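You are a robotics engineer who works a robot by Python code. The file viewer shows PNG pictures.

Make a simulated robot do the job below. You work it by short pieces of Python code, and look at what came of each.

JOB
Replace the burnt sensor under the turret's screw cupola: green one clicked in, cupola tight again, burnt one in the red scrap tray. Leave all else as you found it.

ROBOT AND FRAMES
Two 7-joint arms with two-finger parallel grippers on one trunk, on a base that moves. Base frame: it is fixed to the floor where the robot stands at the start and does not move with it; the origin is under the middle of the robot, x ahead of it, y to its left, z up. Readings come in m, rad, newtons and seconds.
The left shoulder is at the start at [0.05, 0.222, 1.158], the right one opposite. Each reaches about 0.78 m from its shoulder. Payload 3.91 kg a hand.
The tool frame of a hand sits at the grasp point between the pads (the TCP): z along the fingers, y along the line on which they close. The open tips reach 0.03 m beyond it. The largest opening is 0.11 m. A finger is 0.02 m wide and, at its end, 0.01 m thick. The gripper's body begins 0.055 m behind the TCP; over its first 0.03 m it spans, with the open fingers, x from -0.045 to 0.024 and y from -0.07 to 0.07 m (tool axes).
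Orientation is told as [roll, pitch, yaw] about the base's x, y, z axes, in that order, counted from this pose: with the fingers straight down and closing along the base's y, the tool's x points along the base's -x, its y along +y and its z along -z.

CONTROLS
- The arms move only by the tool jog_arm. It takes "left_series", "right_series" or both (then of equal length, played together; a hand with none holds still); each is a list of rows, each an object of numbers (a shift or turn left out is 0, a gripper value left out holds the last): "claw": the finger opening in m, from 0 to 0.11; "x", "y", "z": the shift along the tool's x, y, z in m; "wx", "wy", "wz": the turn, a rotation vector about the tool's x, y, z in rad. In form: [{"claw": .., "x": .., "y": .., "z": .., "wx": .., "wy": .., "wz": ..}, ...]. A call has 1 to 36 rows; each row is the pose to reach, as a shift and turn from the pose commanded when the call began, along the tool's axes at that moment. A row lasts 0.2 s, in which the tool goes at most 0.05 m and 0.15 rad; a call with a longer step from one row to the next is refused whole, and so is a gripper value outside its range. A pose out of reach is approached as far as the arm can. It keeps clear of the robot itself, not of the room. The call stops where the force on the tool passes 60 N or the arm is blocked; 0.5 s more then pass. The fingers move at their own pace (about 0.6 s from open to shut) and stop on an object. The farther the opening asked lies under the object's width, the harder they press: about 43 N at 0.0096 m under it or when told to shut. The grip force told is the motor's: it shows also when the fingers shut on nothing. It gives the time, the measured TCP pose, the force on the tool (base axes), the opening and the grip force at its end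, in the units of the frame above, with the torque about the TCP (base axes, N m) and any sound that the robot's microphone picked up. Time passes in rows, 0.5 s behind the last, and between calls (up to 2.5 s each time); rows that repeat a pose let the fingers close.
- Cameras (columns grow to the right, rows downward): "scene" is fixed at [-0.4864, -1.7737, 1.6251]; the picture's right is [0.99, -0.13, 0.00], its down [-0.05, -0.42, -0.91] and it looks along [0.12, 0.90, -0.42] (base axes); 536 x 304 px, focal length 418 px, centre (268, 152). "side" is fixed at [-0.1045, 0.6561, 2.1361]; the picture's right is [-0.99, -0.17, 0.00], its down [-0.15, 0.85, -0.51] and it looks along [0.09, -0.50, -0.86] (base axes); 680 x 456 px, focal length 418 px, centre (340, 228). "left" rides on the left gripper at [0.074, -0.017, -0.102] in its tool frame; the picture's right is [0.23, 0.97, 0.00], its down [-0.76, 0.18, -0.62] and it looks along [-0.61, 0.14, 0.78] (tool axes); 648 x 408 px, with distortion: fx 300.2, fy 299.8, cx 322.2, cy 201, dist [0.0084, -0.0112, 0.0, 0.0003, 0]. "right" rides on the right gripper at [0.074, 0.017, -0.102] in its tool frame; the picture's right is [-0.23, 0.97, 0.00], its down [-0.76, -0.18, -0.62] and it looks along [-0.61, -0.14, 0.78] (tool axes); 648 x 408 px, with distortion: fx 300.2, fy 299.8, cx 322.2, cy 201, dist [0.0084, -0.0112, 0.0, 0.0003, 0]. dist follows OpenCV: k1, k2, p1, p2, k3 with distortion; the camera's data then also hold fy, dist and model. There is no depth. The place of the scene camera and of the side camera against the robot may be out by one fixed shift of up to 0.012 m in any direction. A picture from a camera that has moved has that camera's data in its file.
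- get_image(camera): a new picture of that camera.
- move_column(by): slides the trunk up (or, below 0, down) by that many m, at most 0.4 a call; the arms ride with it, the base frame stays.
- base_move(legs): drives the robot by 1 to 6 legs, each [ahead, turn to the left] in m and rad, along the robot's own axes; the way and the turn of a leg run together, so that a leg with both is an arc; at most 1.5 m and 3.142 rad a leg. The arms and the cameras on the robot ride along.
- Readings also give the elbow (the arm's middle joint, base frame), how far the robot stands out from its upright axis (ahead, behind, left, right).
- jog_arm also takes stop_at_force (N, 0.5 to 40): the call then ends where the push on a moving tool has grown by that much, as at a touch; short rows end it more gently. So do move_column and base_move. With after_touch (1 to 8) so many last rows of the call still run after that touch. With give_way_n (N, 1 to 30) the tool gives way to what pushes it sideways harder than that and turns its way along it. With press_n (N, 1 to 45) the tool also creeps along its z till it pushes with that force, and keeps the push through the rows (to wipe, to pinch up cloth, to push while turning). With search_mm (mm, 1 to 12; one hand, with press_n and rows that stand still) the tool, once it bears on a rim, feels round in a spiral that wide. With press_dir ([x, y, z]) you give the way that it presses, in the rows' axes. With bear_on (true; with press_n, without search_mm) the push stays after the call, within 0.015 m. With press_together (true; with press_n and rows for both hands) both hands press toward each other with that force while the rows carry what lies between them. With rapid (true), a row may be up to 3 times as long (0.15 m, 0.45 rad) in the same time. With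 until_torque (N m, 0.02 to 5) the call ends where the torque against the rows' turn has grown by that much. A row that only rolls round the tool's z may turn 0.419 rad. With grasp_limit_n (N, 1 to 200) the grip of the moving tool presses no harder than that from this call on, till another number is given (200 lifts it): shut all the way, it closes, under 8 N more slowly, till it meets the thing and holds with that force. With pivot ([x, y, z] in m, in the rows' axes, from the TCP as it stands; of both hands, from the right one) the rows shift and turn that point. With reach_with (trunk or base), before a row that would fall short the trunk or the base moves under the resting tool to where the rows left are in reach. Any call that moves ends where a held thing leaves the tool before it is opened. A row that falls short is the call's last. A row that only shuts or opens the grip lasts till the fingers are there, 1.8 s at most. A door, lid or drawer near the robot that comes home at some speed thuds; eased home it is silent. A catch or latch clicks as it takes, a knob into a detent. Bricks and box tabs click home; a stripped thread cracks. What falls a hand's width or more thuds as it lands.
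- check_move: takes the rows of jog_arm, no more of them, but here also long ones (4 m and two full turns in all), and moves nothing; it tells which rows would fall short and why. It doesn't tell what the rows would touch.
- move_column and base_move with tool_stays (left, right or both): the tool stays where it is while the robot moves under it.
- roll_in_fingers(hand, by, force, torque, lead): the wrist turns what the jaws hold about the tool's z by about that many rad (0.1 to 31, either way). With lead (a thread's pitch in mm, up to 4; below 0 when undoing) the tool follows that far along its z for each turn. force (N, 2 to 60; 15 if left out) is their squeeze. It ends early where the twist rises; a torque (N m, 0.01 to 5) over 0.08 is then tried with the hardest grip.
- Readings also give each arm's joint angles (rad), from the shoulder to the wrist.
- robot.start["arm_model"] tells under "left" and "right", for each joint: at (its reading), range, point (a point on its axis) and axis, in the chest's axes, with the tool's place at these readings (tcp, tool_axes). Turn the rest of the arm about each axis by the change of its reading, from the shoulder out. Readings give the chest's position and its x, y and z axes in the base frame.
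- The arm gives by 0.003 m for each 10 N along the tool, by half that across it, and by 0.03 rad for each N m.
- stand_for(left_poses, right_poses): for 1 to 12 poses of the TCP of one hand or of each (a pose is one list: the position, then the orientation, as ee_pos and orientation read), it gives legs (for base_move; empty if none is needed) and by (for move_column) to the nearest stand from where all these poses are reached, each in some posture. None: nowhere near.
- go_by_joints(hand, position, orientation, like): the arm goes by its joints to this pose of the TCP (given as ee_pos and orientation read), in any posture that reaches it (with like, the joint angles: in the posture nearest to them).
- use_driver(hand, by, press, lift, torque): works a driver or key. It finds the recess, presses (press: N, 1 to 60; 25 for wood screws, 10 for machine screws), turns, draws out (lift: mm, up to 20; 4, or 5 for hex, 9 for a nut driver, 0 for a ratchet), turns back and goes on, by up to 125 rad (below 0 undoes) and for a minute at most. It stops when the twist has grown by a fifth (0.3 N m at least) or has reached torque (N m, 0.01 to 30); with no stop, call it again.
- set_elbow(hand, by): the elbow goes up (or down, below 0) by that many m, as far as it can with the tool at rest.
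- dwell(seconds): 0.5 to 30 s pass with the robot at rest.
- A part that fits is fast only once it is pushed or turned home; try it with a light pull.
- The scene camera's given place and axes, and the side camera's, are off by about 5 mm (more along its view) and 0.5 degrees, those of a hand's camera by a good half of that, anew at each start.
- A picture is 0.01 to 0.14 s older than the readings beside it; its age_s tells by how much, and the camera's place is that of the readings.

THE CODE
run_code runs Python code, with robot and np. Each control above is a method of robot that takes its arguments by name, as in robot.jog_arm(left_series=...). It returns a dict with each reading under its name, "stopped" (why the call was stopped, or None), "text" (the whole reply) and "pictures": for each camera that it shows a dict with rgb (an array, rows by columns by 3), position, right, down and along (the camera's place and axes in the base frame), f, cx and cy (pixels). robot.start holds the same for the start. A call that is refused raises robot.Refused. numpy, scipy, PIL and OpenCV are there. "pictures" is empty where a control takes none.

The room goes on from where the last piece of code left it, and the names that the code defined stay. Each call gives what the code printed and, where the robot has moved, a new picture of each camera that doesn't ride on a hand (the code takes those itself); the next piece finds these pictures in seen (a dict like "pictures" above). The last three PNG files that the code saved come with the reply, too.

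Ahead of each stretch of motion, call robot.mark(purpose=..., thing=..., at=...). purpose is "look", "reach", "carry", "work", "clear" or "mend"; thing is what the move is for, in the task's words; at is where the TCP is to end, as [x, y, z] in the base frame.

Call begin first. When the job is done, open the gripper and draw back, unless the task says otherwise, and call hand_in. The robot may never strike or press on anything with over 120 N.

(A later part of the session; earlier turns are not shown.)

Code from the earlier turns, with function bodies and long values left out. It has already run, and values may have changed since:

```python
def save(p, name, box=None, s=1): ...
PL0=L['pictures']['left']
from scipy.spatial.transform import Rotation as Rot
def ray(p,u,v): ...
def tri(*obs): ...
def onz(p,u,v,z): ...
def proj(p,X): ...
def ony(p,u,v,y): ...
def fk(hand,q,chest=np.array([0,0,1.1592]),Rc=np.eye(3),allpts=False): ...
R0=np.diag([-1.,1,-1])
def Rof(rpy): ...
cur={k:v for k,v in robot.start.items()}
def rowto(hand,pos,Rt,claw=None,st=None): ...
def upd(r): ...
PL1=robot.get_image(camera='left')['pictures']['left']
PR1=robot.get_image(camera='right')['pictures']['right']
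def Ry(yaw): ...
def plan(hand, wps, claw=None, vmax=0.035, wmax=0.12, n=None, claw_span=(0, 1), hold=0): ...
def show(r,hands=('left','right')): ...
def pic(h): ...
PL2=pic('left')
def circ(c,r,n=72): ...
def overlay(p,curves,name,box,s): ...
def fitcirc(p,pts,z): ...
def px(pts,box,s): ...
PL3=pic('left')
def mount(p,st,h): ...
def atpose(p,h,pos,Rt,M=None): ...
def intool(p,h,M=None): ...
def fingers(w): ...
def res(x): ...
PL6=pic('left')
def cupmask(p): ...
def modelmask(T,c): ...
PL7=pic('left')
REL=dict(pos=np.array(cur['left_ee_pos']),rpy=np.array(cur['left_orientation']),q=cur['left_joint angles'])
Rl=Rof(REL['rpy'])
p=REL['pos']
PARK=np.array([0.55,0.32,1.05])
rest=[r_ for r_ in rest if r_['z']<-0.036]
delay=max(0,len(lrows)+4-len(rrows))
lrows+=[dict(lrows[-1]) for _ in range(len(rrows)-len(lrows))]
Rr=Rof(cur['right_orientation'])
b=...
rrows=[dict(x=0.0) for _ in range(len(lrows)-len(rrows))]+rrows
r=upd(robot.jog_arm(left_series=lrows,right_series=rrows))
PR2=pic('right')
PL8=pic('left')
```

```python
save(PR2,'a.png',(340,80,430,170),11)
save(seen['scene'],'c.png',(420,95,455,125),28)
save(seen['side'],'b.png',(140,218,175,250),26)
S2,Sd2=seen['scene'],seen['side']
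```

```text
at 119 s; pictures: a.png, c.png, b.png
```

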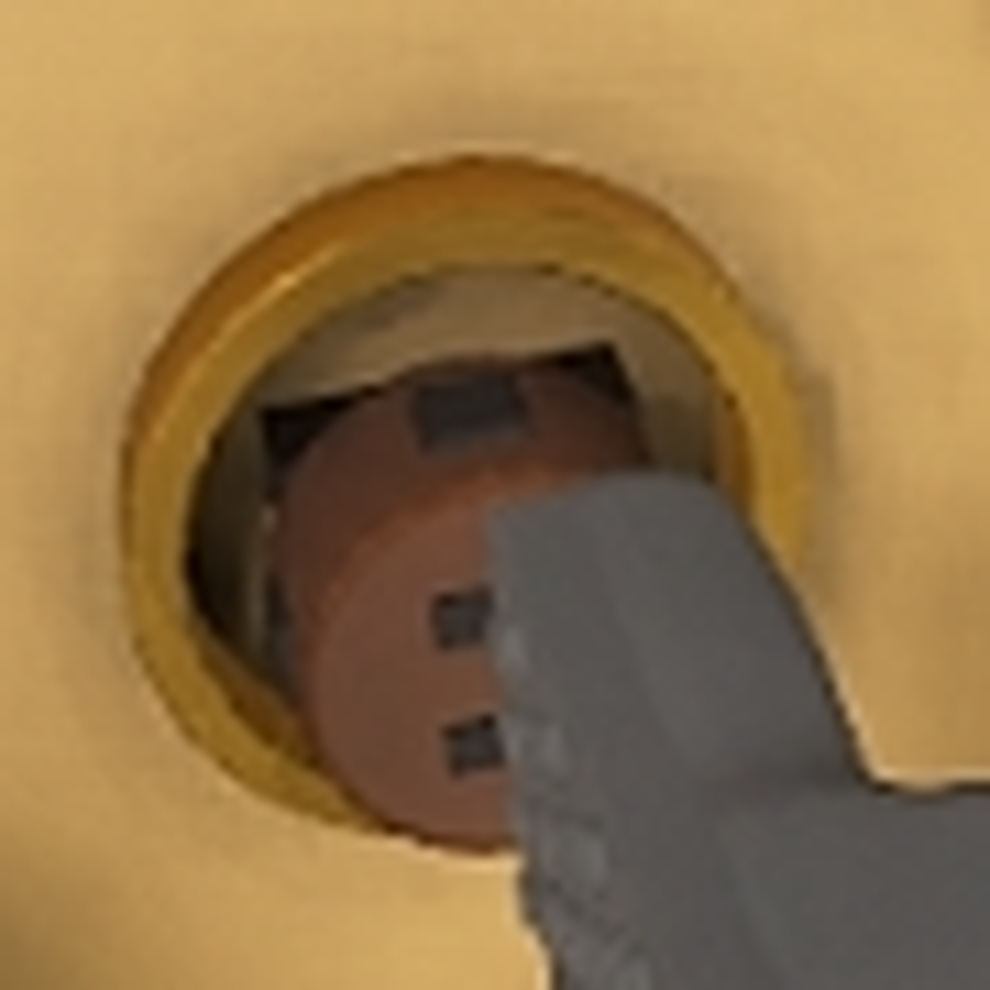

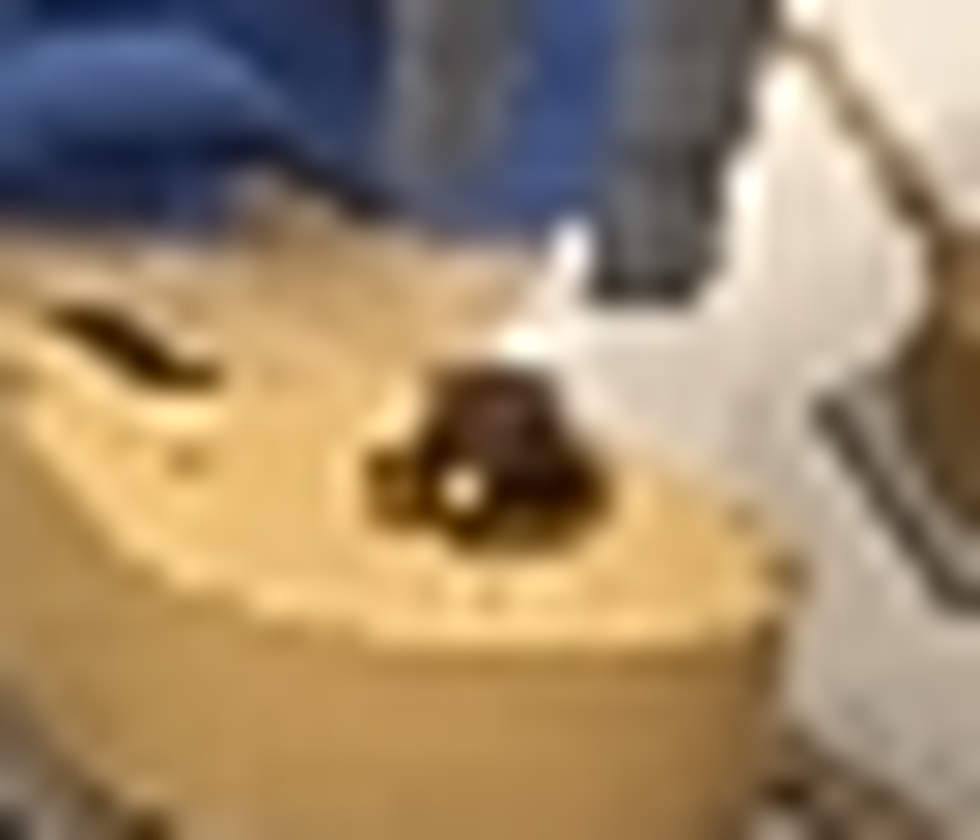

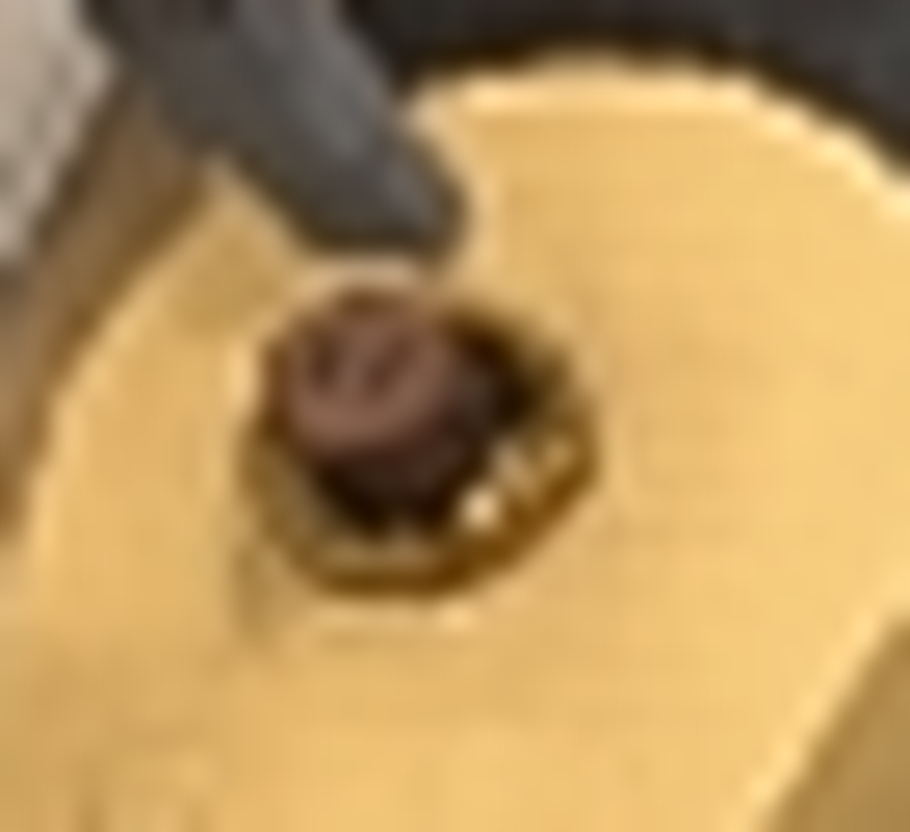

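```python
bx=(340,80)
neck_in=px([(480,265),(330,310),(225,425),(185,560),(235,700),(620,285),(720,385),(752,490)],bx,11)
neck_out=px([(135,540),(160,690),(260,790),(370,835),(805,480),(775,360),(480,215),(260,310),(660,245)],bx,11)
neck_bot=px([(480,155),(330,200),(200,310),(140,420),(620,185),(720,270)],bx,11)
stop=px([(520,465),(400,520),(325,610),(305,700),(345,795),(420,843),(490,853)],bx,11)
for z in (0.928,0.931,0.934,0.937): print('neck',z,fitcirc(PR2,neck_in,z),fitcirc(PR2,neck_out,z))
for z in (0.921,0.924,0.927): print('neckbot',z,fitcirc(PR2,neck_bot,z))
for z in (0.944,0.947,0.95,0.953): print('top',z,fitcirc(PR2,stop,z))
print('sensor top',tri((PR2,*px([(520,665)],bx,11)[0]),(Sd2,*px([(365,375)],(140,218),26)[0]),(S2,*px([(495,385)],(420,95),28)[0])))
print('hatch',tri((PL3,*b[0]),(PR2,866/2,88/2)) if False else '')
hb=px([(590,165),(1046,38),(1042,418),(627,520),(890,893)],(280,0),6)
ha=px([(603,203),(992,90),(1015,420),(652,510),(915,873)],(280,10),8)
for (u,v),(u3,v3),(u2,v2) in zip(hb,ha,[(867,88),(972,65),(964,152),(866,170),(915,261)]): print(tri((PL3,u,v),(PL2,u3,v3),(PR2,u2/2-.5,v2/2-.5)))
c1,c2=[onz(PR2,u,v,0.932) for u,v in px([(262,410),(612,345)],bx,11)];print(c1,c2,np.arctan2(-(c2-c1)[0],(c2-c1)[1]))
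h1,h2=[onz(PR2,u/2,v/2,0.926) for u,v in [(867,88),(972,65)]];print(np.arctan2(-(h2-h1)[0],(h2-h1)[1]))
# green sensor
g6=px([(630,505)],(530,35),9)[0]
print('green',tri((PL0,268.6,199.7),(PL1,478/2-.5,305/2-.5),(PL6,*g6)))
for (u,v),(u0,v0) in zip(px([(332,188),(797,128),(157,712)],(530,35),9),px([(503,440),(532,285),(742,487)],(200,150),9)): print(tri((PL6,u,v),(PL0,u0,v0)))
```

```text
neck 0.928 (array([0.6146, 0.0881]), np.float64(0.0176), 0.00014) (array([0.6151, 0.0882]), np.float64(0.021), 0.00012)
neck 0.931 (array([0.6131, 0.0878]), np.float64(0.0173), 0.00013) (array([0.6136, 0.0879]), np.float64(0.0206), 0.00012)
neck 0.934 (array([0.6116, 0.0875]), np.float64(0.017), 0.00013) (array([0.6121, 0.0875]), np.float64(0.0203), 0.00012)
neck 0.937 (array([0.6102, 0.0872]), np.float64(0.0168), 0.00013) (array([0.6106, 0.0872]), np.float64(0.02), 0.00012)
neckbot 0.921 (array([0.6136, 0.0883]), np.float64(0.0203), 0.00017)
neckbot 0.924 (array([0.6121, 0.088 ]), np.float64(0.02), 0.00017)
neckbot 0.927 (array([0.6107, 0.0877]), np.float64(0.0197), 0.00017)
top 0.944 (array([0.6156, 0.0888]), np.float64(0.0126), 0.00014)
top 0.947 (array([0.614 , 0.0885]), np.float64(0.0124), 0.00013)
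top 0.95 (array([0.6124, 0.0881]), np.float64(0.0122), 0.00013)
top 0.953 (array([0.6107, 0.0878]), np.float64(0.012), 0.00013)
sensor top (array([0.611 , 0.0868, 0.9517]), [0.0011, 0.0032, 0.0031])
hatch 
(array([0.562 , 0.1173, 0.9466]), [0.0012, 0.0014, 0.0014])
(array([0.5635, 0.1447, 0.9421]), [0.0019, 0.0015, 0.0017])
(array([0.5849, 0.1439, 0.9436]), [0.0022, 0.0014, 0.0023])
(array([0.5827, 0.1166, 0.9473]), [0.0017, 0.0015, 0.0019])
(array([0.6196, 0.1335, 0.9391]), [0.0018, 0.0007, 0.0015])
[0.60163959 0.07666429 0.932     ] [0.60227061 0.09739562 0.932     ] -0.03042871100137374
-0.018946589608543153
green (array([0.442 , 0.0991, 0.8847]), [0.0006, 0.0008, 0.0013])
(array([0.4575, 0.0803, 0.8685]), [0.0014, 0.0014])
(array([0.4265, 0.0816, 0.8677]), [0.0012, 0.0012])
(array([0.4584, 0.1187, 0.8685]), [0.0009, 0.0009])
at 119 s; pictures: none, as the robot has not moved
```

```python
RCMD=[np.array(cur['right_ee_pos']),Rof(cur['right_orientation'])]
robot.mark(purpose='reach',thing='burnt sensor',at=[0.610,0.086,0.971])
rows=plan('right',[([0.609,0.085,0.998],Ry(0.0)),([0.610,0.086,0.974],Ry(0.0))],claw=0.046,vmax=0.015)
r=upd(robot.jog_arm(right_series=rows,stop_at_force=6));show(r,('right',))
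PR3=pic('right');save(PR3,'r.png',None,2)
TR3=intool(PR3,'right')
overlay(TR3,fingers(0.046),'a.png',(240,90,410,220),7)
```

```text
clock: 122.4
right_ee_pos: [0.6088, 0.0861, 0.9747]
right_orientation: [-0.003, -0.003, -0.006]
right_contact_force: [-0.3, 0.2, -0.1]
right_moment: [-0.01, 0.01, 0.01]
right_grip_width: 0.0465
right_grasp_force: 0.1
right_joint angles: [1.567, -0.044, -1.552, 0.857, -1.59, 1.585, -2.128]
right_elbow: [0.4369, -0.146, 1.1602]
right joints allow a turn about the tool's z of: [5.061, -0.873]
robot x, y, heading: [0.0744, 0.0045, 0.107]
chest position: [0.0727, 0.0044, 1.1614]
stops so far: 1
at 122 s; pictures: scene, side, r.png, a.png
```

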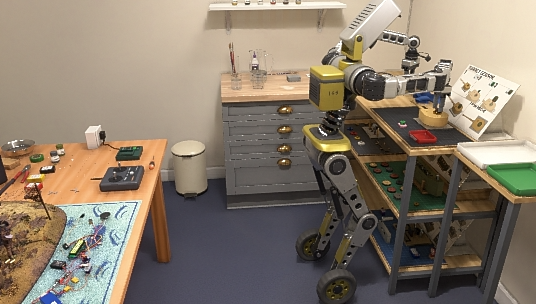

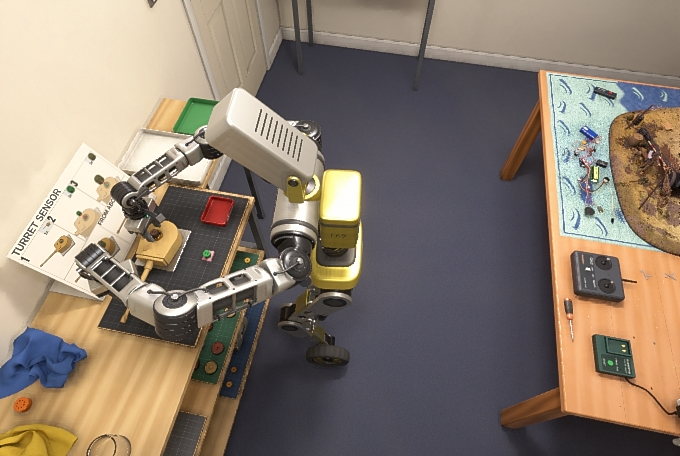

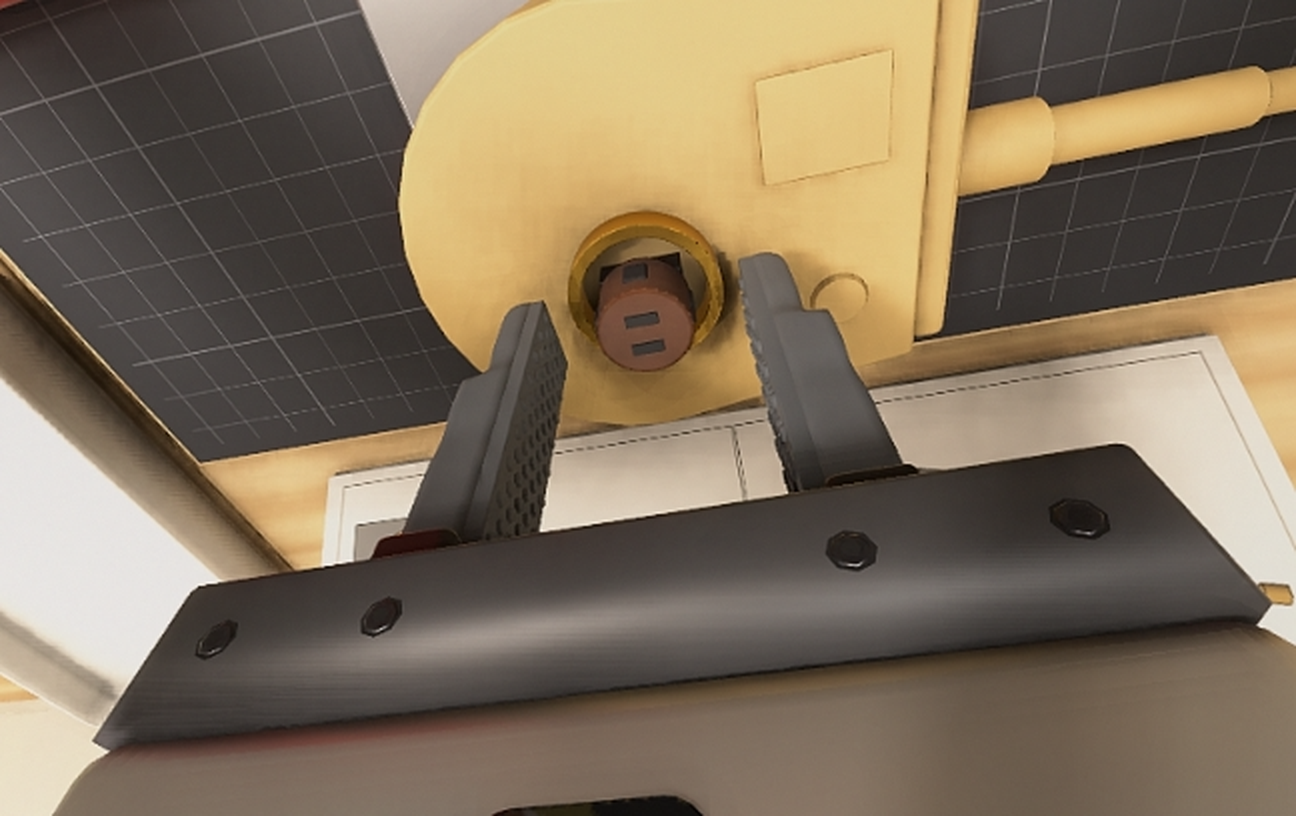

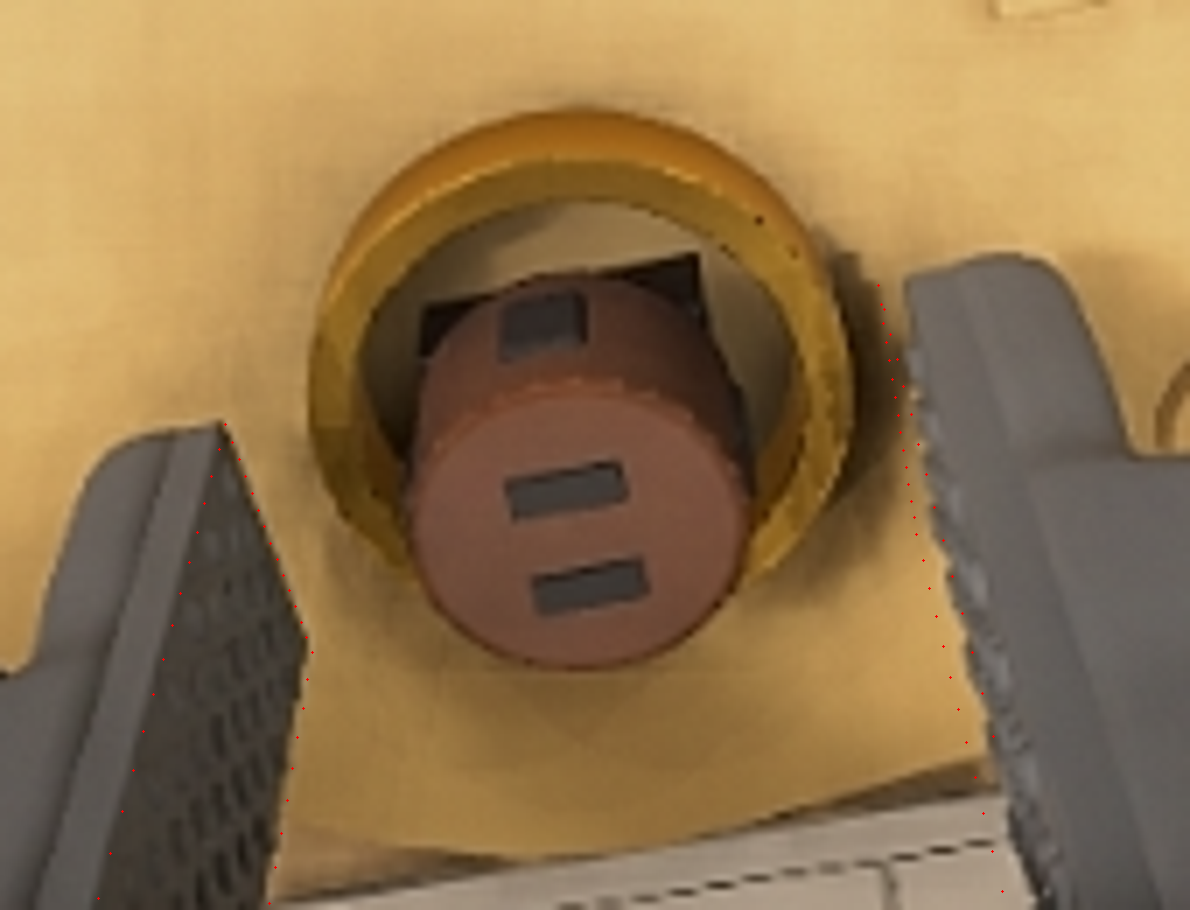

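```python
bx=(240,90)
f3=px([(220,421),(308,642),(904,277)],bx,7)
f1=px([(207,293),(272,411),(1115,99),(1115,245)],(160,90),4)
for (u,v) in f3: print('tip46',onz(TR3,u,v,0.03).round(4))
for (u,v) in f1: print('tip110',onz(TR3,u,v,0.03).round(4))
top3=px([(575,386),(480,412),(420,480),(412,545),(455,620),(575,668),(680,640),(742,560),(745,490),(690,415)],bx,7)
nin3=px([(580,200),(470,225),(385,295),(358,380),(385,475),(690,228),(775,300),(808,395),(785,480)],bx,7)
nout3=px([(580,157),(450,187),(350,262),(308,390),(340,510),(390,565),(710,185),(810,270),(853,390),(825,500),(775,565)],bx,7)
for z in (0.018,0.021,0.024): print('top',z,fitcirc(TR3,top3,z))
for z in (0.034,0.037,0.040,0.043): print('neck',z,fitcirc(TR3,nin3,z),fitcirc(TR3,nout3,z))
mk3=px([(503,483),(619,460),(630,497),(513,523),(531,580),(642,557),(651,593),(538,617)],bx,7)
M3=np.array([onz(TR3,u,v,0.021) for u,v in mk3]);print(M3.round(4),M3.mean(0))
def ang(a,b): d=b-a;return float(np.arctan2(-d[0],d[1]))
print('marks',[round(ang(M3[i],M3[j]),3) for i,j in ((0,1),(3,2),(4,5),(7,6))])
sk3=px([(421,308),(698,253)],bx,7);K3=np.array([onz(TR3,u,v,0.038) for u,v in sk3]);print('socket',K3,ang(*K3))
# two-view
mk2=px([(432,597),(438,652),(445,725),(452,777)],(340,80),11)
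for (u,v),(u2,v2) in zip([mk3[0],mk3[3],mk3[4],mk3[7]]+sk3,mk2+px([(262,410),(612,345)],(340,80),11)): print(tri((PR3,u,v),(PR2,u2,v2)))
print(PR3['position']-PR2['position'])
```

```text
tip46 [ 0.0104 -0.0233  0.03  ]
tip46 [-0.009 -0.023  0.03 ]
tip46 [0.0102 0.0248 0.03  ]
tip110 [ 0.0101 -0.0551  0.03  ]
tip110 [-0.009  -0.0549  0.03  ]
tip110 [0.0102 0.0564 0.03  ]
tip110 [-0.009   0.0565  0.03  ]
top 0.018 (array([0.0029, 0.0009]), np.float64(0.011), 0.00013)
top 0.021 (array([0.0011, 0.0004]), np.float64(0.0113), 0.00013)
top 0.024 (array([-0.0007,  0.    ]), np.float64(0.0116), 0.00013)
neck 0.034 (array([0.0033, 0.0011]), np.float64(0.0159), 0.00026) (array([0.0029, 0.0009]), np.float64(0.0195), 0.00015)
neck 0.037 (array([0.0017, 0.0008]), np.float64(0.0163), 0.00027) (array([0.0013, 0.0005]), np.float64(0.0199), 0.00015)
neck 0.04 (array([0.0002, 0.0004]), np.float64(0.0166), 0.00028) (array([-0.0003,  0.0001]), np.float64(0.0203), 0.00015)
neck 0.043 (array([-0.0014,  0.    ]), np.float64(0.017), 0.00028) (array([-0.0019, -0.0002]), np.float64(0.0207), 0.00016)
[[ 0.0061 -0.0037  0.021 ]
 [ 0.006   0.0042  0.021 ]
 [ 0.0031  0.0043  0.021 ]
 [ 0.0029 -0.0038  0.021 ]
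 [-0.0018 -0.0037  0.021 ]
 [-0.0017  0.0041  0.021 ]
 [-0.0047  0.0041  0.021 ]
 [-0.0049 -0.004   0.021 ]] [0.00061758 0.00019567 0.021     ]
marks [0.007, -0.022, -0.011, -0.02]
socket [[ 0.01180896 -0.00875213  0.038     ]
 [ 0.01140678  0.01137366  0.038     ]] 0.019980481945198362
(array([0.6052, 0.0834, 0.952 ]), [0.0005, 0.0005])
(array([0.6085, 0.0833, 0.9522]), [0.0006, 0.0006])
(array([0.6136, 0.0832, 0.9516]), [0.0005, 0.0005])
(array([0.6163, 0.0832, 0.9525]), [0.0006, 0.0006])
(array([0.6028, 0.0768, 0.9278]), [0.0006, 0.0006])
(array([0.6041, 0.0982, 0.9262]), [0.0007, 0.0007])
[ 0.0163  0.0371 -0.0466]
at 122 s; pictures: none, as the robot has not moved
```

```python
rows=[dict(y=-0.0003,z=0.003,claw=0.036),dict(x=-0.0002,y=-0.0005,z=0.0055,claw=0.03),dict(x=-0.0002,y=-0.0005,z=0.0055,claw=0.0),dict(x=-0.0002,y=-0.0005,z=0.0055,claw=0.0)]
r=upd(robot.jog_arm(right_series=rows));show(r,('right',))
PR4=pic('right');GRIP=dict(pos=np.array(cur['right_ee_pos']),rpy=np.array(cur['right_orientation']))
save(PR4,'a.png',(240,90,410,220),7)
if 0.018<r['right_grip_width']<0.026 and np.linalg.norm(r['right_contact_force'])<8:
    robot.mark(purpose='work',thing='burnt sensor',at=[0.610,0.086,0.985])
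    rows=[dict(z=-0.002*i) for i in range(1,9)]
    r=upd(robot.jog_arm(right_series=rows,stop_at_force=30));show(r,('right',))
    PR5=pic('right');save(PR5,'b.png',(240,70,410,220),7)
```

```text
clock: 123.8
right_ee_pos: [0.6081, 0.0856, 0.9688]
right_orientation: [0.003, -0.004, -0.006]
right_contact_force: [0.3, -2.7, 0.2]
right_mean force: [-0.03, -2.07, -0.1]
right_moment: [-0.09, 0.0, -0.01]
right_grip_width: 0.0226
right_grasp_force: 43.0
right_joint angles: [1.557, -0.037, -1.553, 0.867, -1.595, 1.571, -2.124]
right_elbow: [0.4397, -0.1496, 1.1586]
right joints allow a turn about the tool's z of: [5.061, -0.873]
robot x, y, heading: [0.0744, 0.0045, 0.107]
chest position: [0.0727, 0.0042, 1.1614]
stops so far: 1
clock: 125.9
right_ee_pos: [0.6088, 0.085, 0.9849]
right_orientation: [0.006, -0.004, -0.004]
right_contact_force: [0.4, -0.9, -0.5]
right_moment: [-0.01, 0.03, 0.0]
right_grip_width: 0.0226
right_grasp_force: 43.3
right_joint angles: [1.583, -0.031, -1.539, 0.874, -1.581, 1.595, -2.122]
right_elbow: [0.4373, -0.1485, 1.1653]
right joints allow a turn about the tool's z of: [5.061, -0.873]
robot x, y, heading: [0.0744, 0.0045, 0.107]
chest position: [0.0726, 0.0044, 1.1614]
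heard: pop
stops so far: 1
at 126 s; pictures: scene, side, a.png, b.png
```

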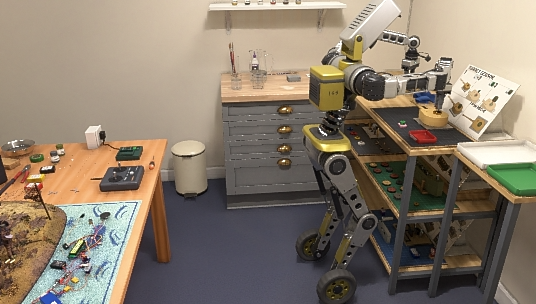

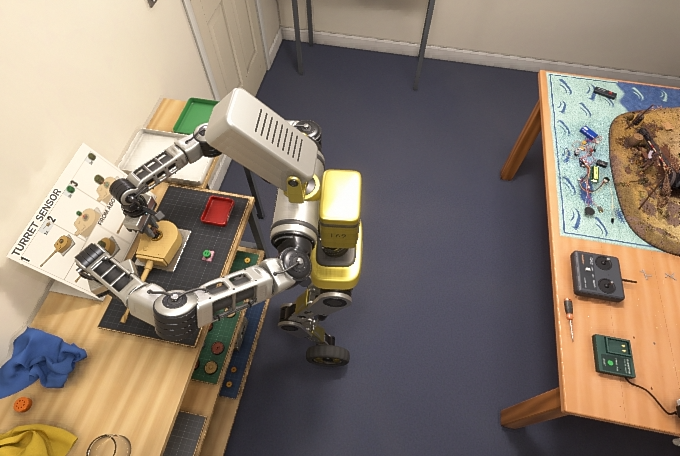

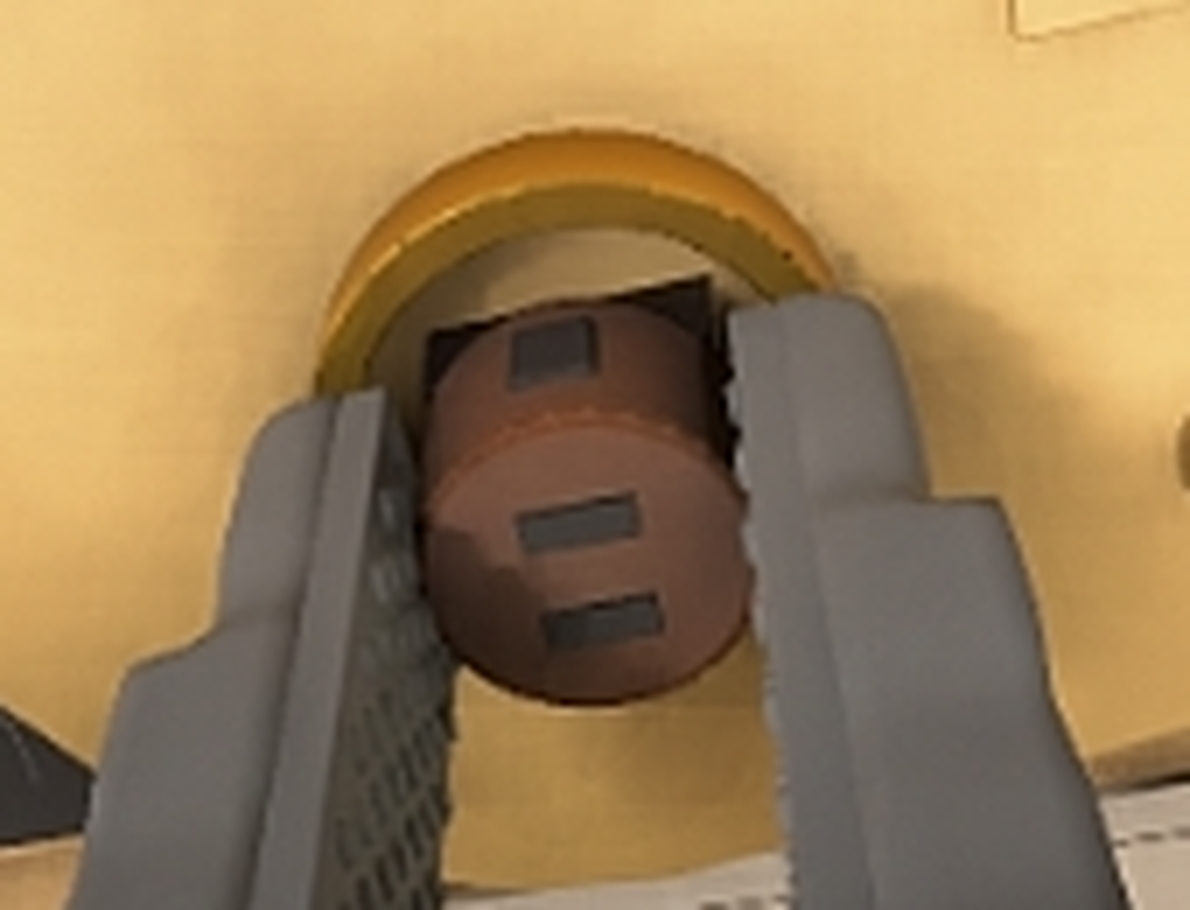

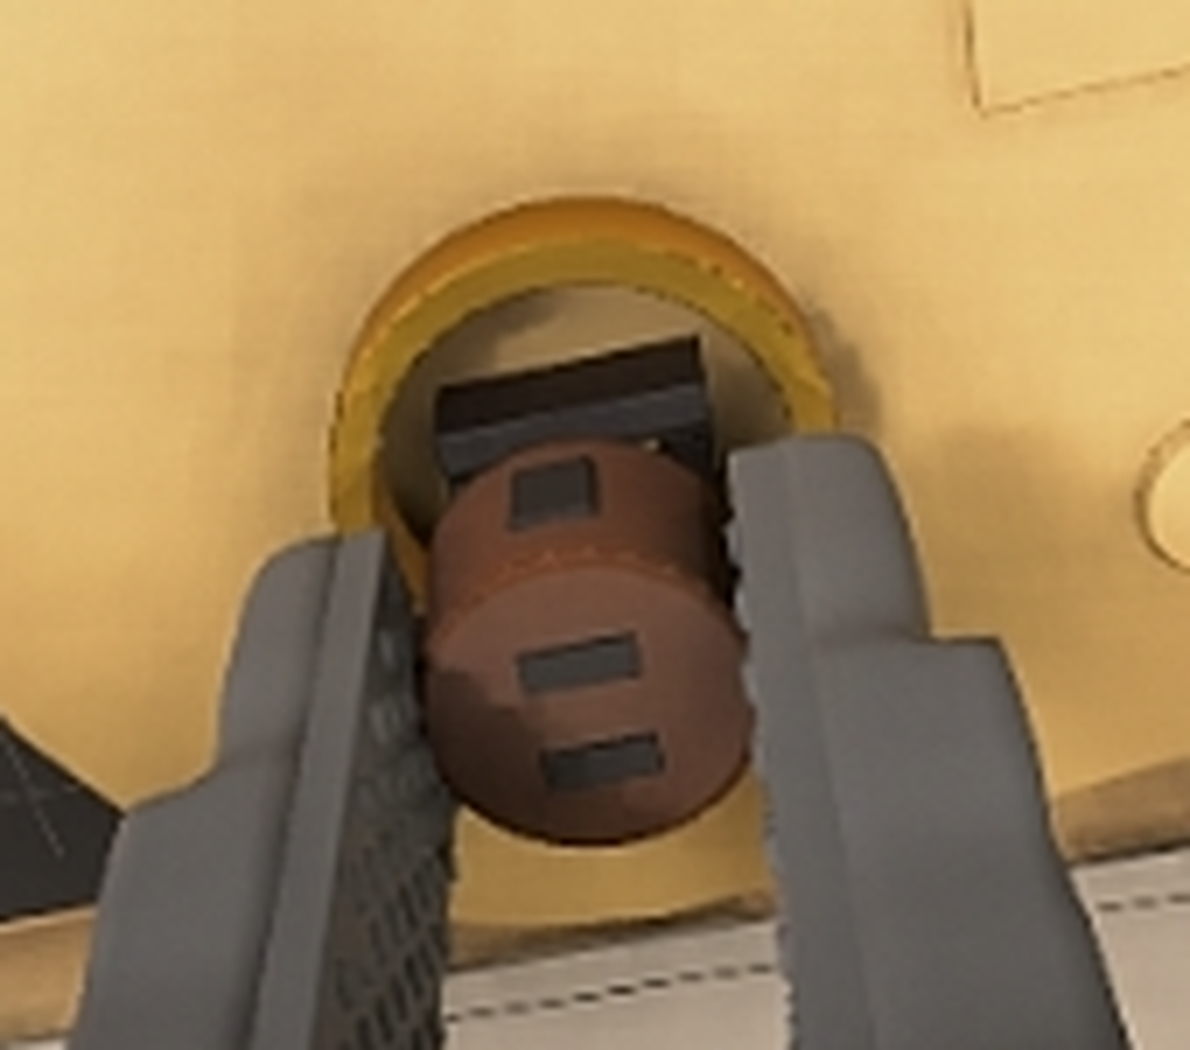

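```python
CMD={'right':[np.array([0.609,0.0855,0.9847]),Rof([0.001,-0.003,-0.005])]}
SOCK=CMD['right'][0]-np.array([0,0,0.016]);RS=CMD['right'][1].copy()
def plan2(hand,wps,**k):
    keep=(cur[hand+'_ee_pos'],cur[hand+'_orientation'])
    cur[hand+'_ee_pos']=CMD[hand][0];cur[hand+'_orientation']=Rot.from_matrix(CMD[hand][1]@R0).as_euler('xyz')
    try: return plan(hand,wps,**k)
    finally: cur[hand+'_ee_pos'],cur[hand+'_orientation']=keep
def go(**k):
    r=upd(robot.jog_arm(**k))
    for h in ('left','right'):
        rows=k.get(h+'_series')
        if rows and h in CMD:
            if r['stopped'] or k.get('press_n'):
                CMD[h][0]=np.array(r[h+'_ee_pos'])
            else:
                a=rows[-1];p,Rc=CMD[h]
                CMD[h]=[p+Rc@np.array([a.get(x,0) for x in 'xyz']),Rc@Rot.from_rotvec([a.get(x,0) for x in('wx','wy','wz')]).as_matrix()]
    return r
for z in (0.878,0.882):
    c=np.array([onz(PR1,u/2,v/2,z) for u,v in [(503,264),(690,251),(697,373),(533,386)]]);print(c.round(3),c.mean(0))
print(tri((PR1,503/2,264/2),(PL1,45/2,148/2)),tri((PR1,533/2,386/2),(PL1,85/2,287/2)))
TRAY=np.array([0.458,-0.072])
p=CMD['right'][0]
rows=plan2('right',[(p+[0,0,0.016],RS),(p+[-0.02,-0.02,0.028],RS),([0.50,-0.03,0.985],RS),([*TRAY,0.935],RS),([*TRAY,0.918],RS)],vmax=0.03)
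print(len(rows),robot.check_move(right_series=rows)['text'])
robot.mark(purpose='carry',thing='burnt sensor',at=[0.458,-0.072,0.904])
r=go(right_series=rows);show(r,('right',))
PR6=pic('right');save(PR6,'r.png',None,2)
```

```text
[[ 0.421 -0.126  0.878]
 [ 0.426 -0.016  0.878]
 [ 0.514 -0.017  0.878]
 [ 0.512 -0.13   0.878]] [ 0.46798392 -0.07241936  0.878     ]
[[ 0.419 -0.125  0.882]
 [ 0.424 -0.016  0.882]
 [ 0.511 -0.018  0.882]
 [ 0.509 -0.128  0.882]] [ 0.46563547 -0.07185083  0.882     ]
(array([ 0.4139, -0.1198,  0.8987]), [0.0019, 0.0019]) (array([ 0.5076, -0.1274,  0.885 ]), [0.0009, 0.0009])
13 every row is in reach
clock: 129.0
right_ee_pos: [0.4566, -0.0707, 0.9181]
right_orientation: [0.001, 0.001, -0.003]
right_contact_force: [0.0, 0.2, 0.4]
right_moment: [0.0, 0.0, 0.04]
right_grip_width: 0.0226
right_grasp_force: 43.1
right_joint angles: [1.454, 0.674, -1.621, 2.025, -1.707, 1.501, -1.67]
right_elbow: [0.4063, -0.3529, 1.1324]
right joints allow a turn about the tool's z of: [4.712, -1.222]
robot x, y, heading: [0.0744, 0.0045, 0.107]
chest position: [0.0726, 0.0044, 1.1612]
stops so far: 1
at 129 s; pictures: scene, side, r.png
```

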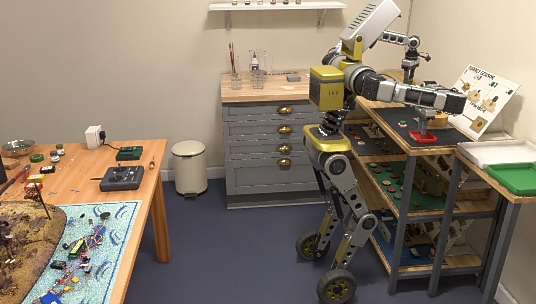

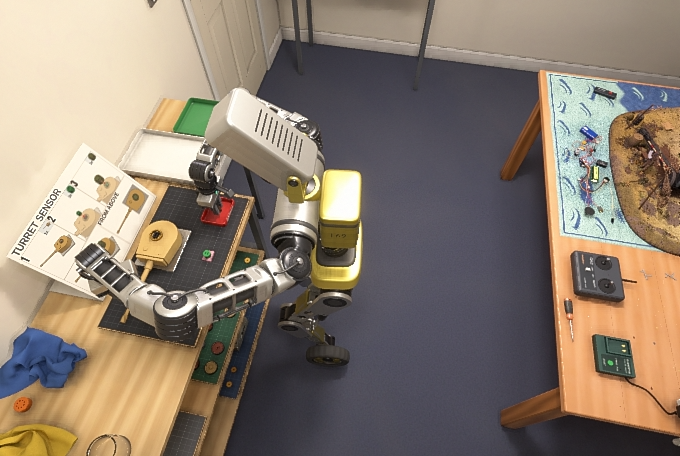

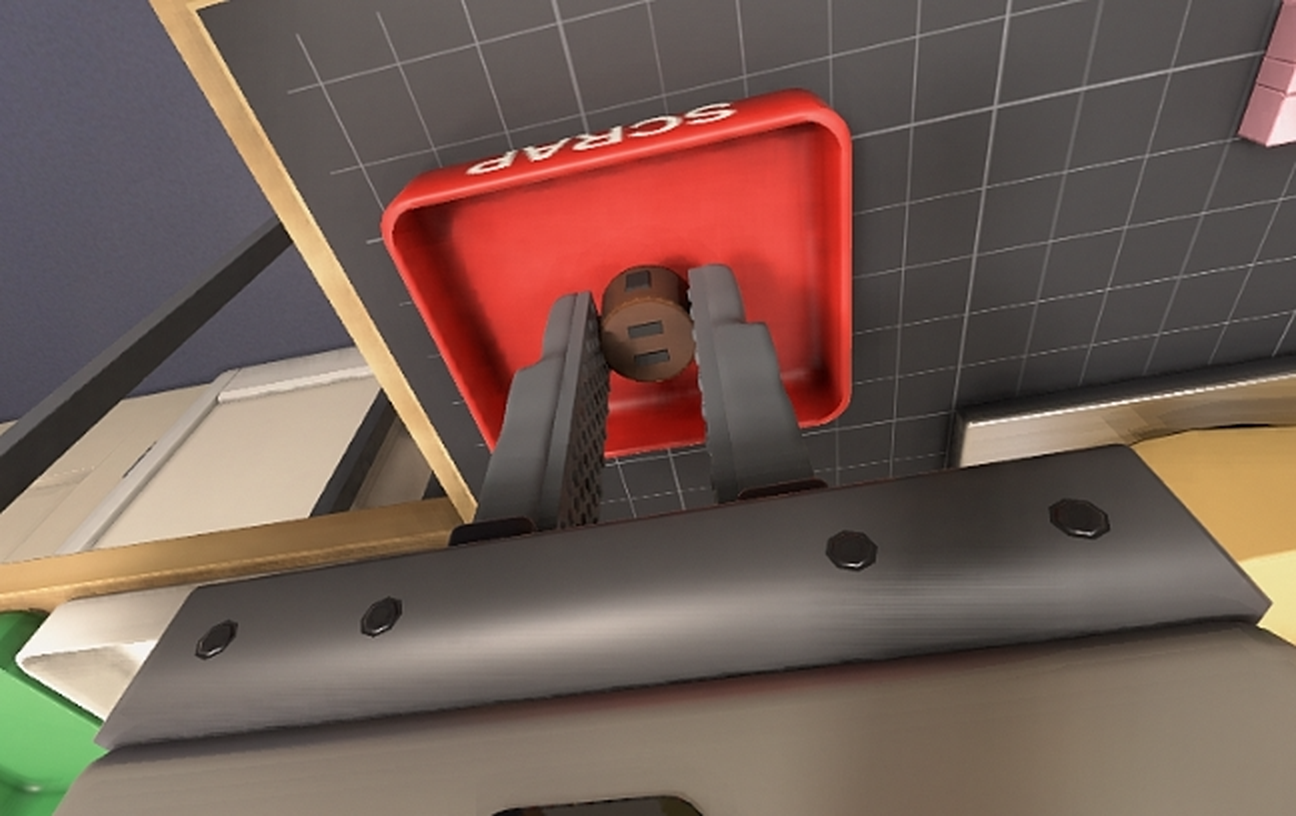

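```python
rows=[dict(z=0.0025*i) for i in range(1,11)]
r=go(right_series=rows,stop_at_force=2.5);show(r,('right',))
PR7=pic('right');save(PR7,'r.png',None,1)
```

```text
clock: 130.8
right_ee_pos: [0.4573, -0.0717, 0.9062]
right_orientation: [0.001, 0.001, -0.003]
right_contact_force: [-0.6, -0.2, 1.4]
right_moment: [0.01, 0.02, 0.0]
right_grip_width: 0.0226
right_grasp_force: 43.2
right_joint angles: [1.429, 0.67, -1.637, 2.012, -1.737, 1.48, -1.676]
right_elbow: [0.4047, -0.3537, 1.1275]
right joints allow a turn about the tool's z of: [4.712, -1.222]
robot x, y, heading: [0.0744, 0.0045, 0.107]
chest position: [0.0726, 0.0044, 1.1612]
stops so far: 1
stopped in row 7 (right hand): the force on the tool changed by as much as was asked; the commanded pose now lies on the row's line, as far along as the tool got
at 131 s; pictures: scene, side, r.png
```

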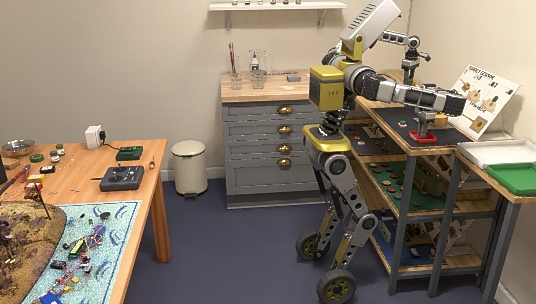

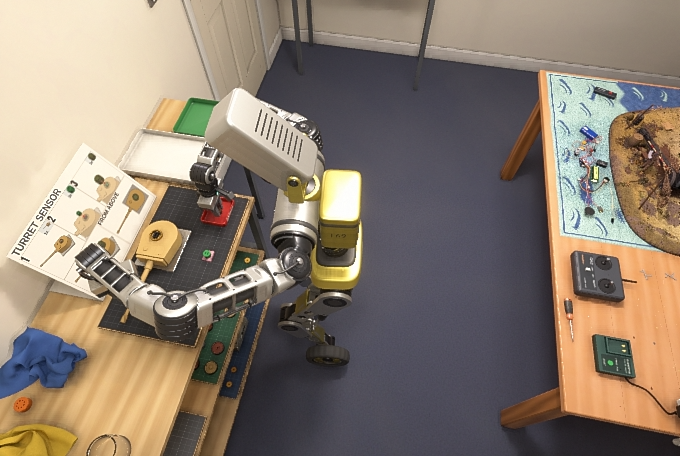

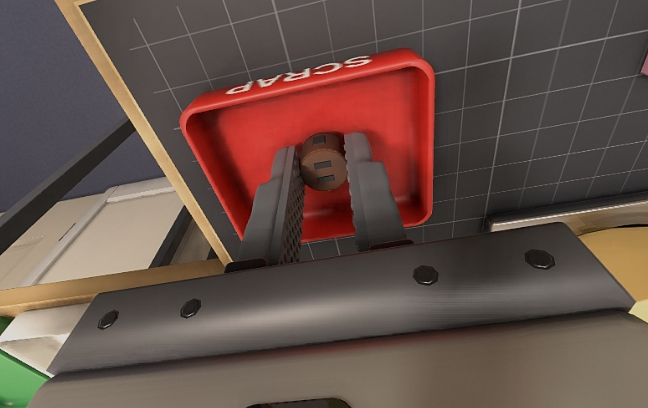

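```python
CMD['right'][0]=np.array([0.458,-0.072,0.9062])
robot.mark(purpose='clear',thing='burnt sensor',at=[0.458,-0.072,0.935])
r=go(right_series=[dict(claw=0.046)]*2)
p=CMD['right'][0]
rows=plan2('right',[(p+[0,0,0.025],RS),(p+[-0.003,0.035,0.042],RS),([0.4435,0.085,0.945],RS),([0.4425,0.101,0.928],RS),([0.4425,0.101,0.9075],RS)],vmax=0.026)
print(len(rows),robot.check_move(right_series=rows)['text'])
robot.mark(purpose='reach',thing='green sensor',at=[0.4425,0.101,0.902])
r=go(right_series=rows);show(r,('right',))
PR8=pic('right');save(PR8,'r.png',None,2);save(PR8,'a.png',(240,90,410,220),7)
```

```text
13 every row is in reach
clock: 134.6
right_ee_pos: [0.4446, 0.102, 0.9061]
right_orientation: [0.001, 0.003, -0.003]
right_contact_force: [0.3, 0.6, 0.5]
right_moment: [0.0, -0.01, -0.01]
right_grip_width: 0.0465
right_grasp_force: 0.1
right_joint angles: [1.429, 0.089, -1.628, 1.599, -1.712, 1.506, -1.51]
right_elbow: [0.4406, -0.1876, 1.1198]
right joints allow a turn about the tool's z of: [4.712, -1.396]
robot x, y, heading: [0.0744, 0.0045, 0.107]
chest position: [0.0727, 0.0044, 1.1612]
stops so far: 1
at 135 s; pictures: scene, side, r.png, a.png
```

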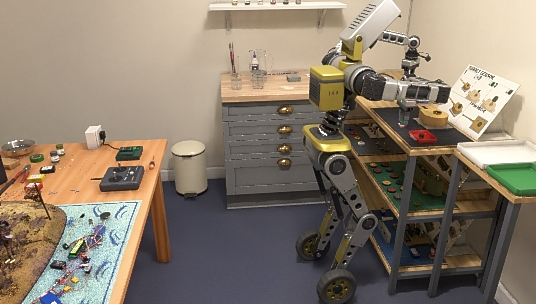

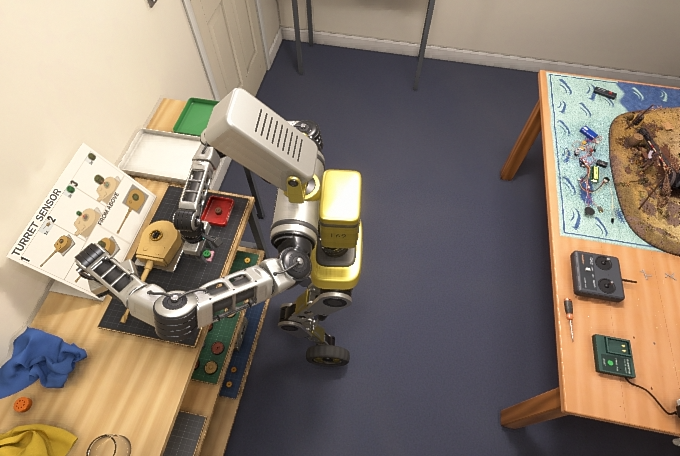

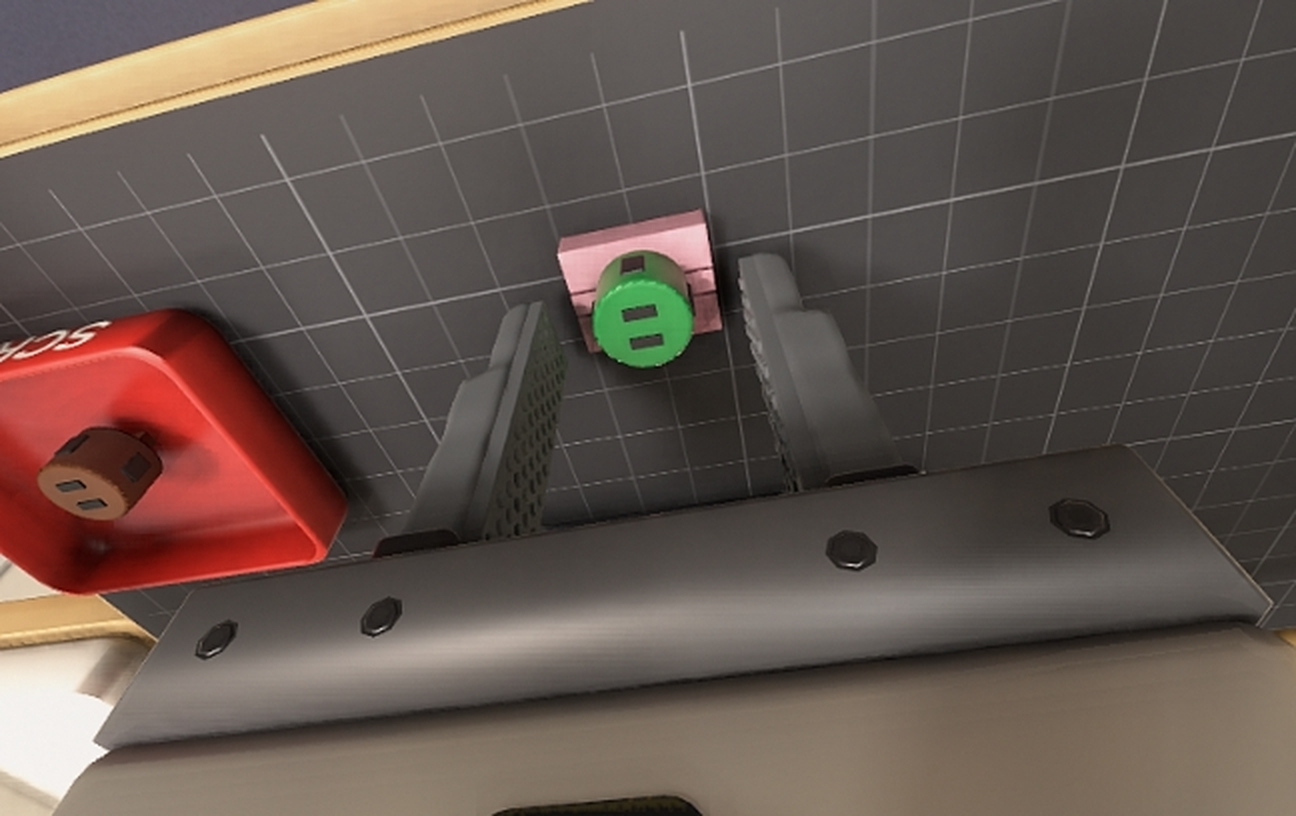

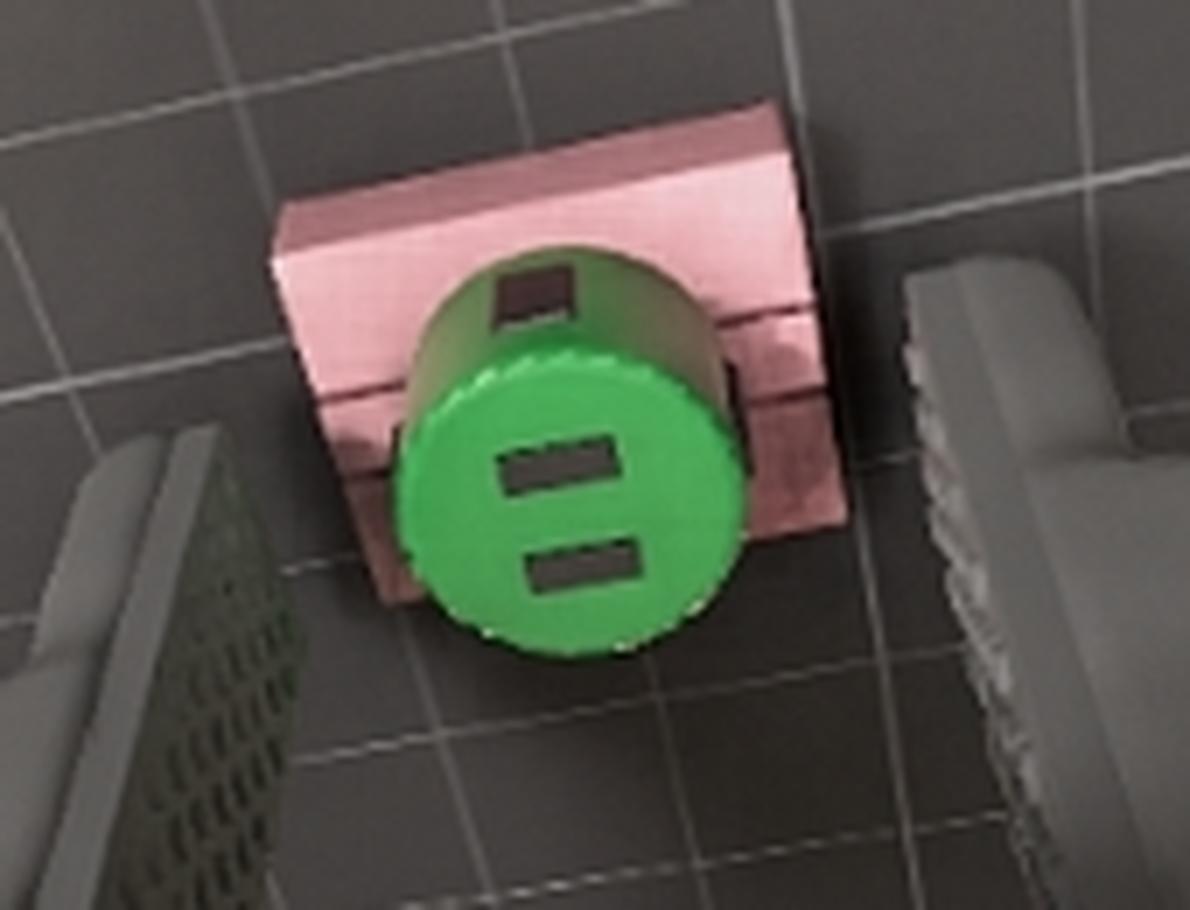

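```python
bx=(240,90)
mk8=px([(496,457),(613,434),(623,474),(506,499),(523,558),(635,536),(643,573),(532,596)],bx,7)
mk4=px([(516,515),(634,492),(641,531),(527,555),(541,614),(657,592),(665,629),(551,652)],bx,7)
top8=px([(570,350),(470,380),(405,450),(397,520),(440,600),(575,657),(680,622),(742,540),(742,465),(680,383)],bx,7)
top4=px([(580,418),(480,447),(428,510),(427,570),(470,660),(590,705),(690,675),(750,600),(748,510),(690,442)],bx,7)
for nm,mk,tp,zs in (('green',mk8,top8,(0.017,0.019,0.021,0.023)),('burnt',mk4,top4,(0.015,0.017,0.019))):
    for z in zs:
        M=np.array([onz(TR3,u,v,z) for u,v in mk])
        print(nm,z,M.mean(0).round(4),np.round(np.mean([ang(M[i],M[j]) for i,j in ((0,1),(3,2),(4,5),(7,6))]),3),fitcirc(TR3,tp,z))
pad=px([(273,258),(787,152),(848,522),(388,605)],bx,7)
Pd=np.array([onz(TR3,u,v,0.037) for u,v in pad]);print(Pd.round(4),ang(Pd[0],Pd[1]),ang(Pd[3],Pd[2]),Pd.mean(0))
gl=px([(0,146),(680,0)],bx,7);print('grid',ang(*[onz(TR3,u,v,0.046) for u,v in gl]))
K5=[onz(TR3,u,v,0.05) for u,v in px([(436,390),(698,336)],(240,70),7)];print('socket',ang(*K5))
```

```text
green 0.017 [0.0048 0.0007 0.017 ] -0.002 (array([0.0053, 0.0008]), np.float64(0.0114), 9e-05)
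green 0.019 [0.0037 0.0004 0.019 ] -0.002 (array([0.0041, 0.0006]), np.float64(0.0116), 0.0001)
green 0.021 [0.0025 0.0001 0.021 ] -0.002 (array([0.0029, 0.0003]), np.float64(0.0118), 0.0001)
green 0.023 [ 0.0013 -0.0001  0.023 ] -0.002 (array([0.0018, 0.    ]), np.float64(0.012), 0.0001)
burnt 0.015 [0.0015 0.0013 0.015 ] -0.002 (array([0.0021, 0.0013]), np.float64(0.011), 0.00018)
burnt 0.017 [0.0003 0.001  0.017 ] -0.002 (array([0.0008, 0.001 ]), np.float64(0.0112), 0.00018)
burnt 0.019 [-0.001   0.0007  0.019 ] -0.002 (array([-0.0004,  0.0007]), np.float64(0.0114), 0.00018)
[[ 0.0183 -0.0176  0.037 ]
 [ 0.0176  0.0187  0.037 ]
 [-0.0122  0.0183  0.037 ]
 [-0.0115 -0.018   0.037 ]] 0.017423249896697364 0.019527716089720797 [0.00303529 0.00035669 0.037     ]
grid 0.019571718515345036
socket 0.015961014195614773
at 135 s; pictures: none, as the robot has not moved
```

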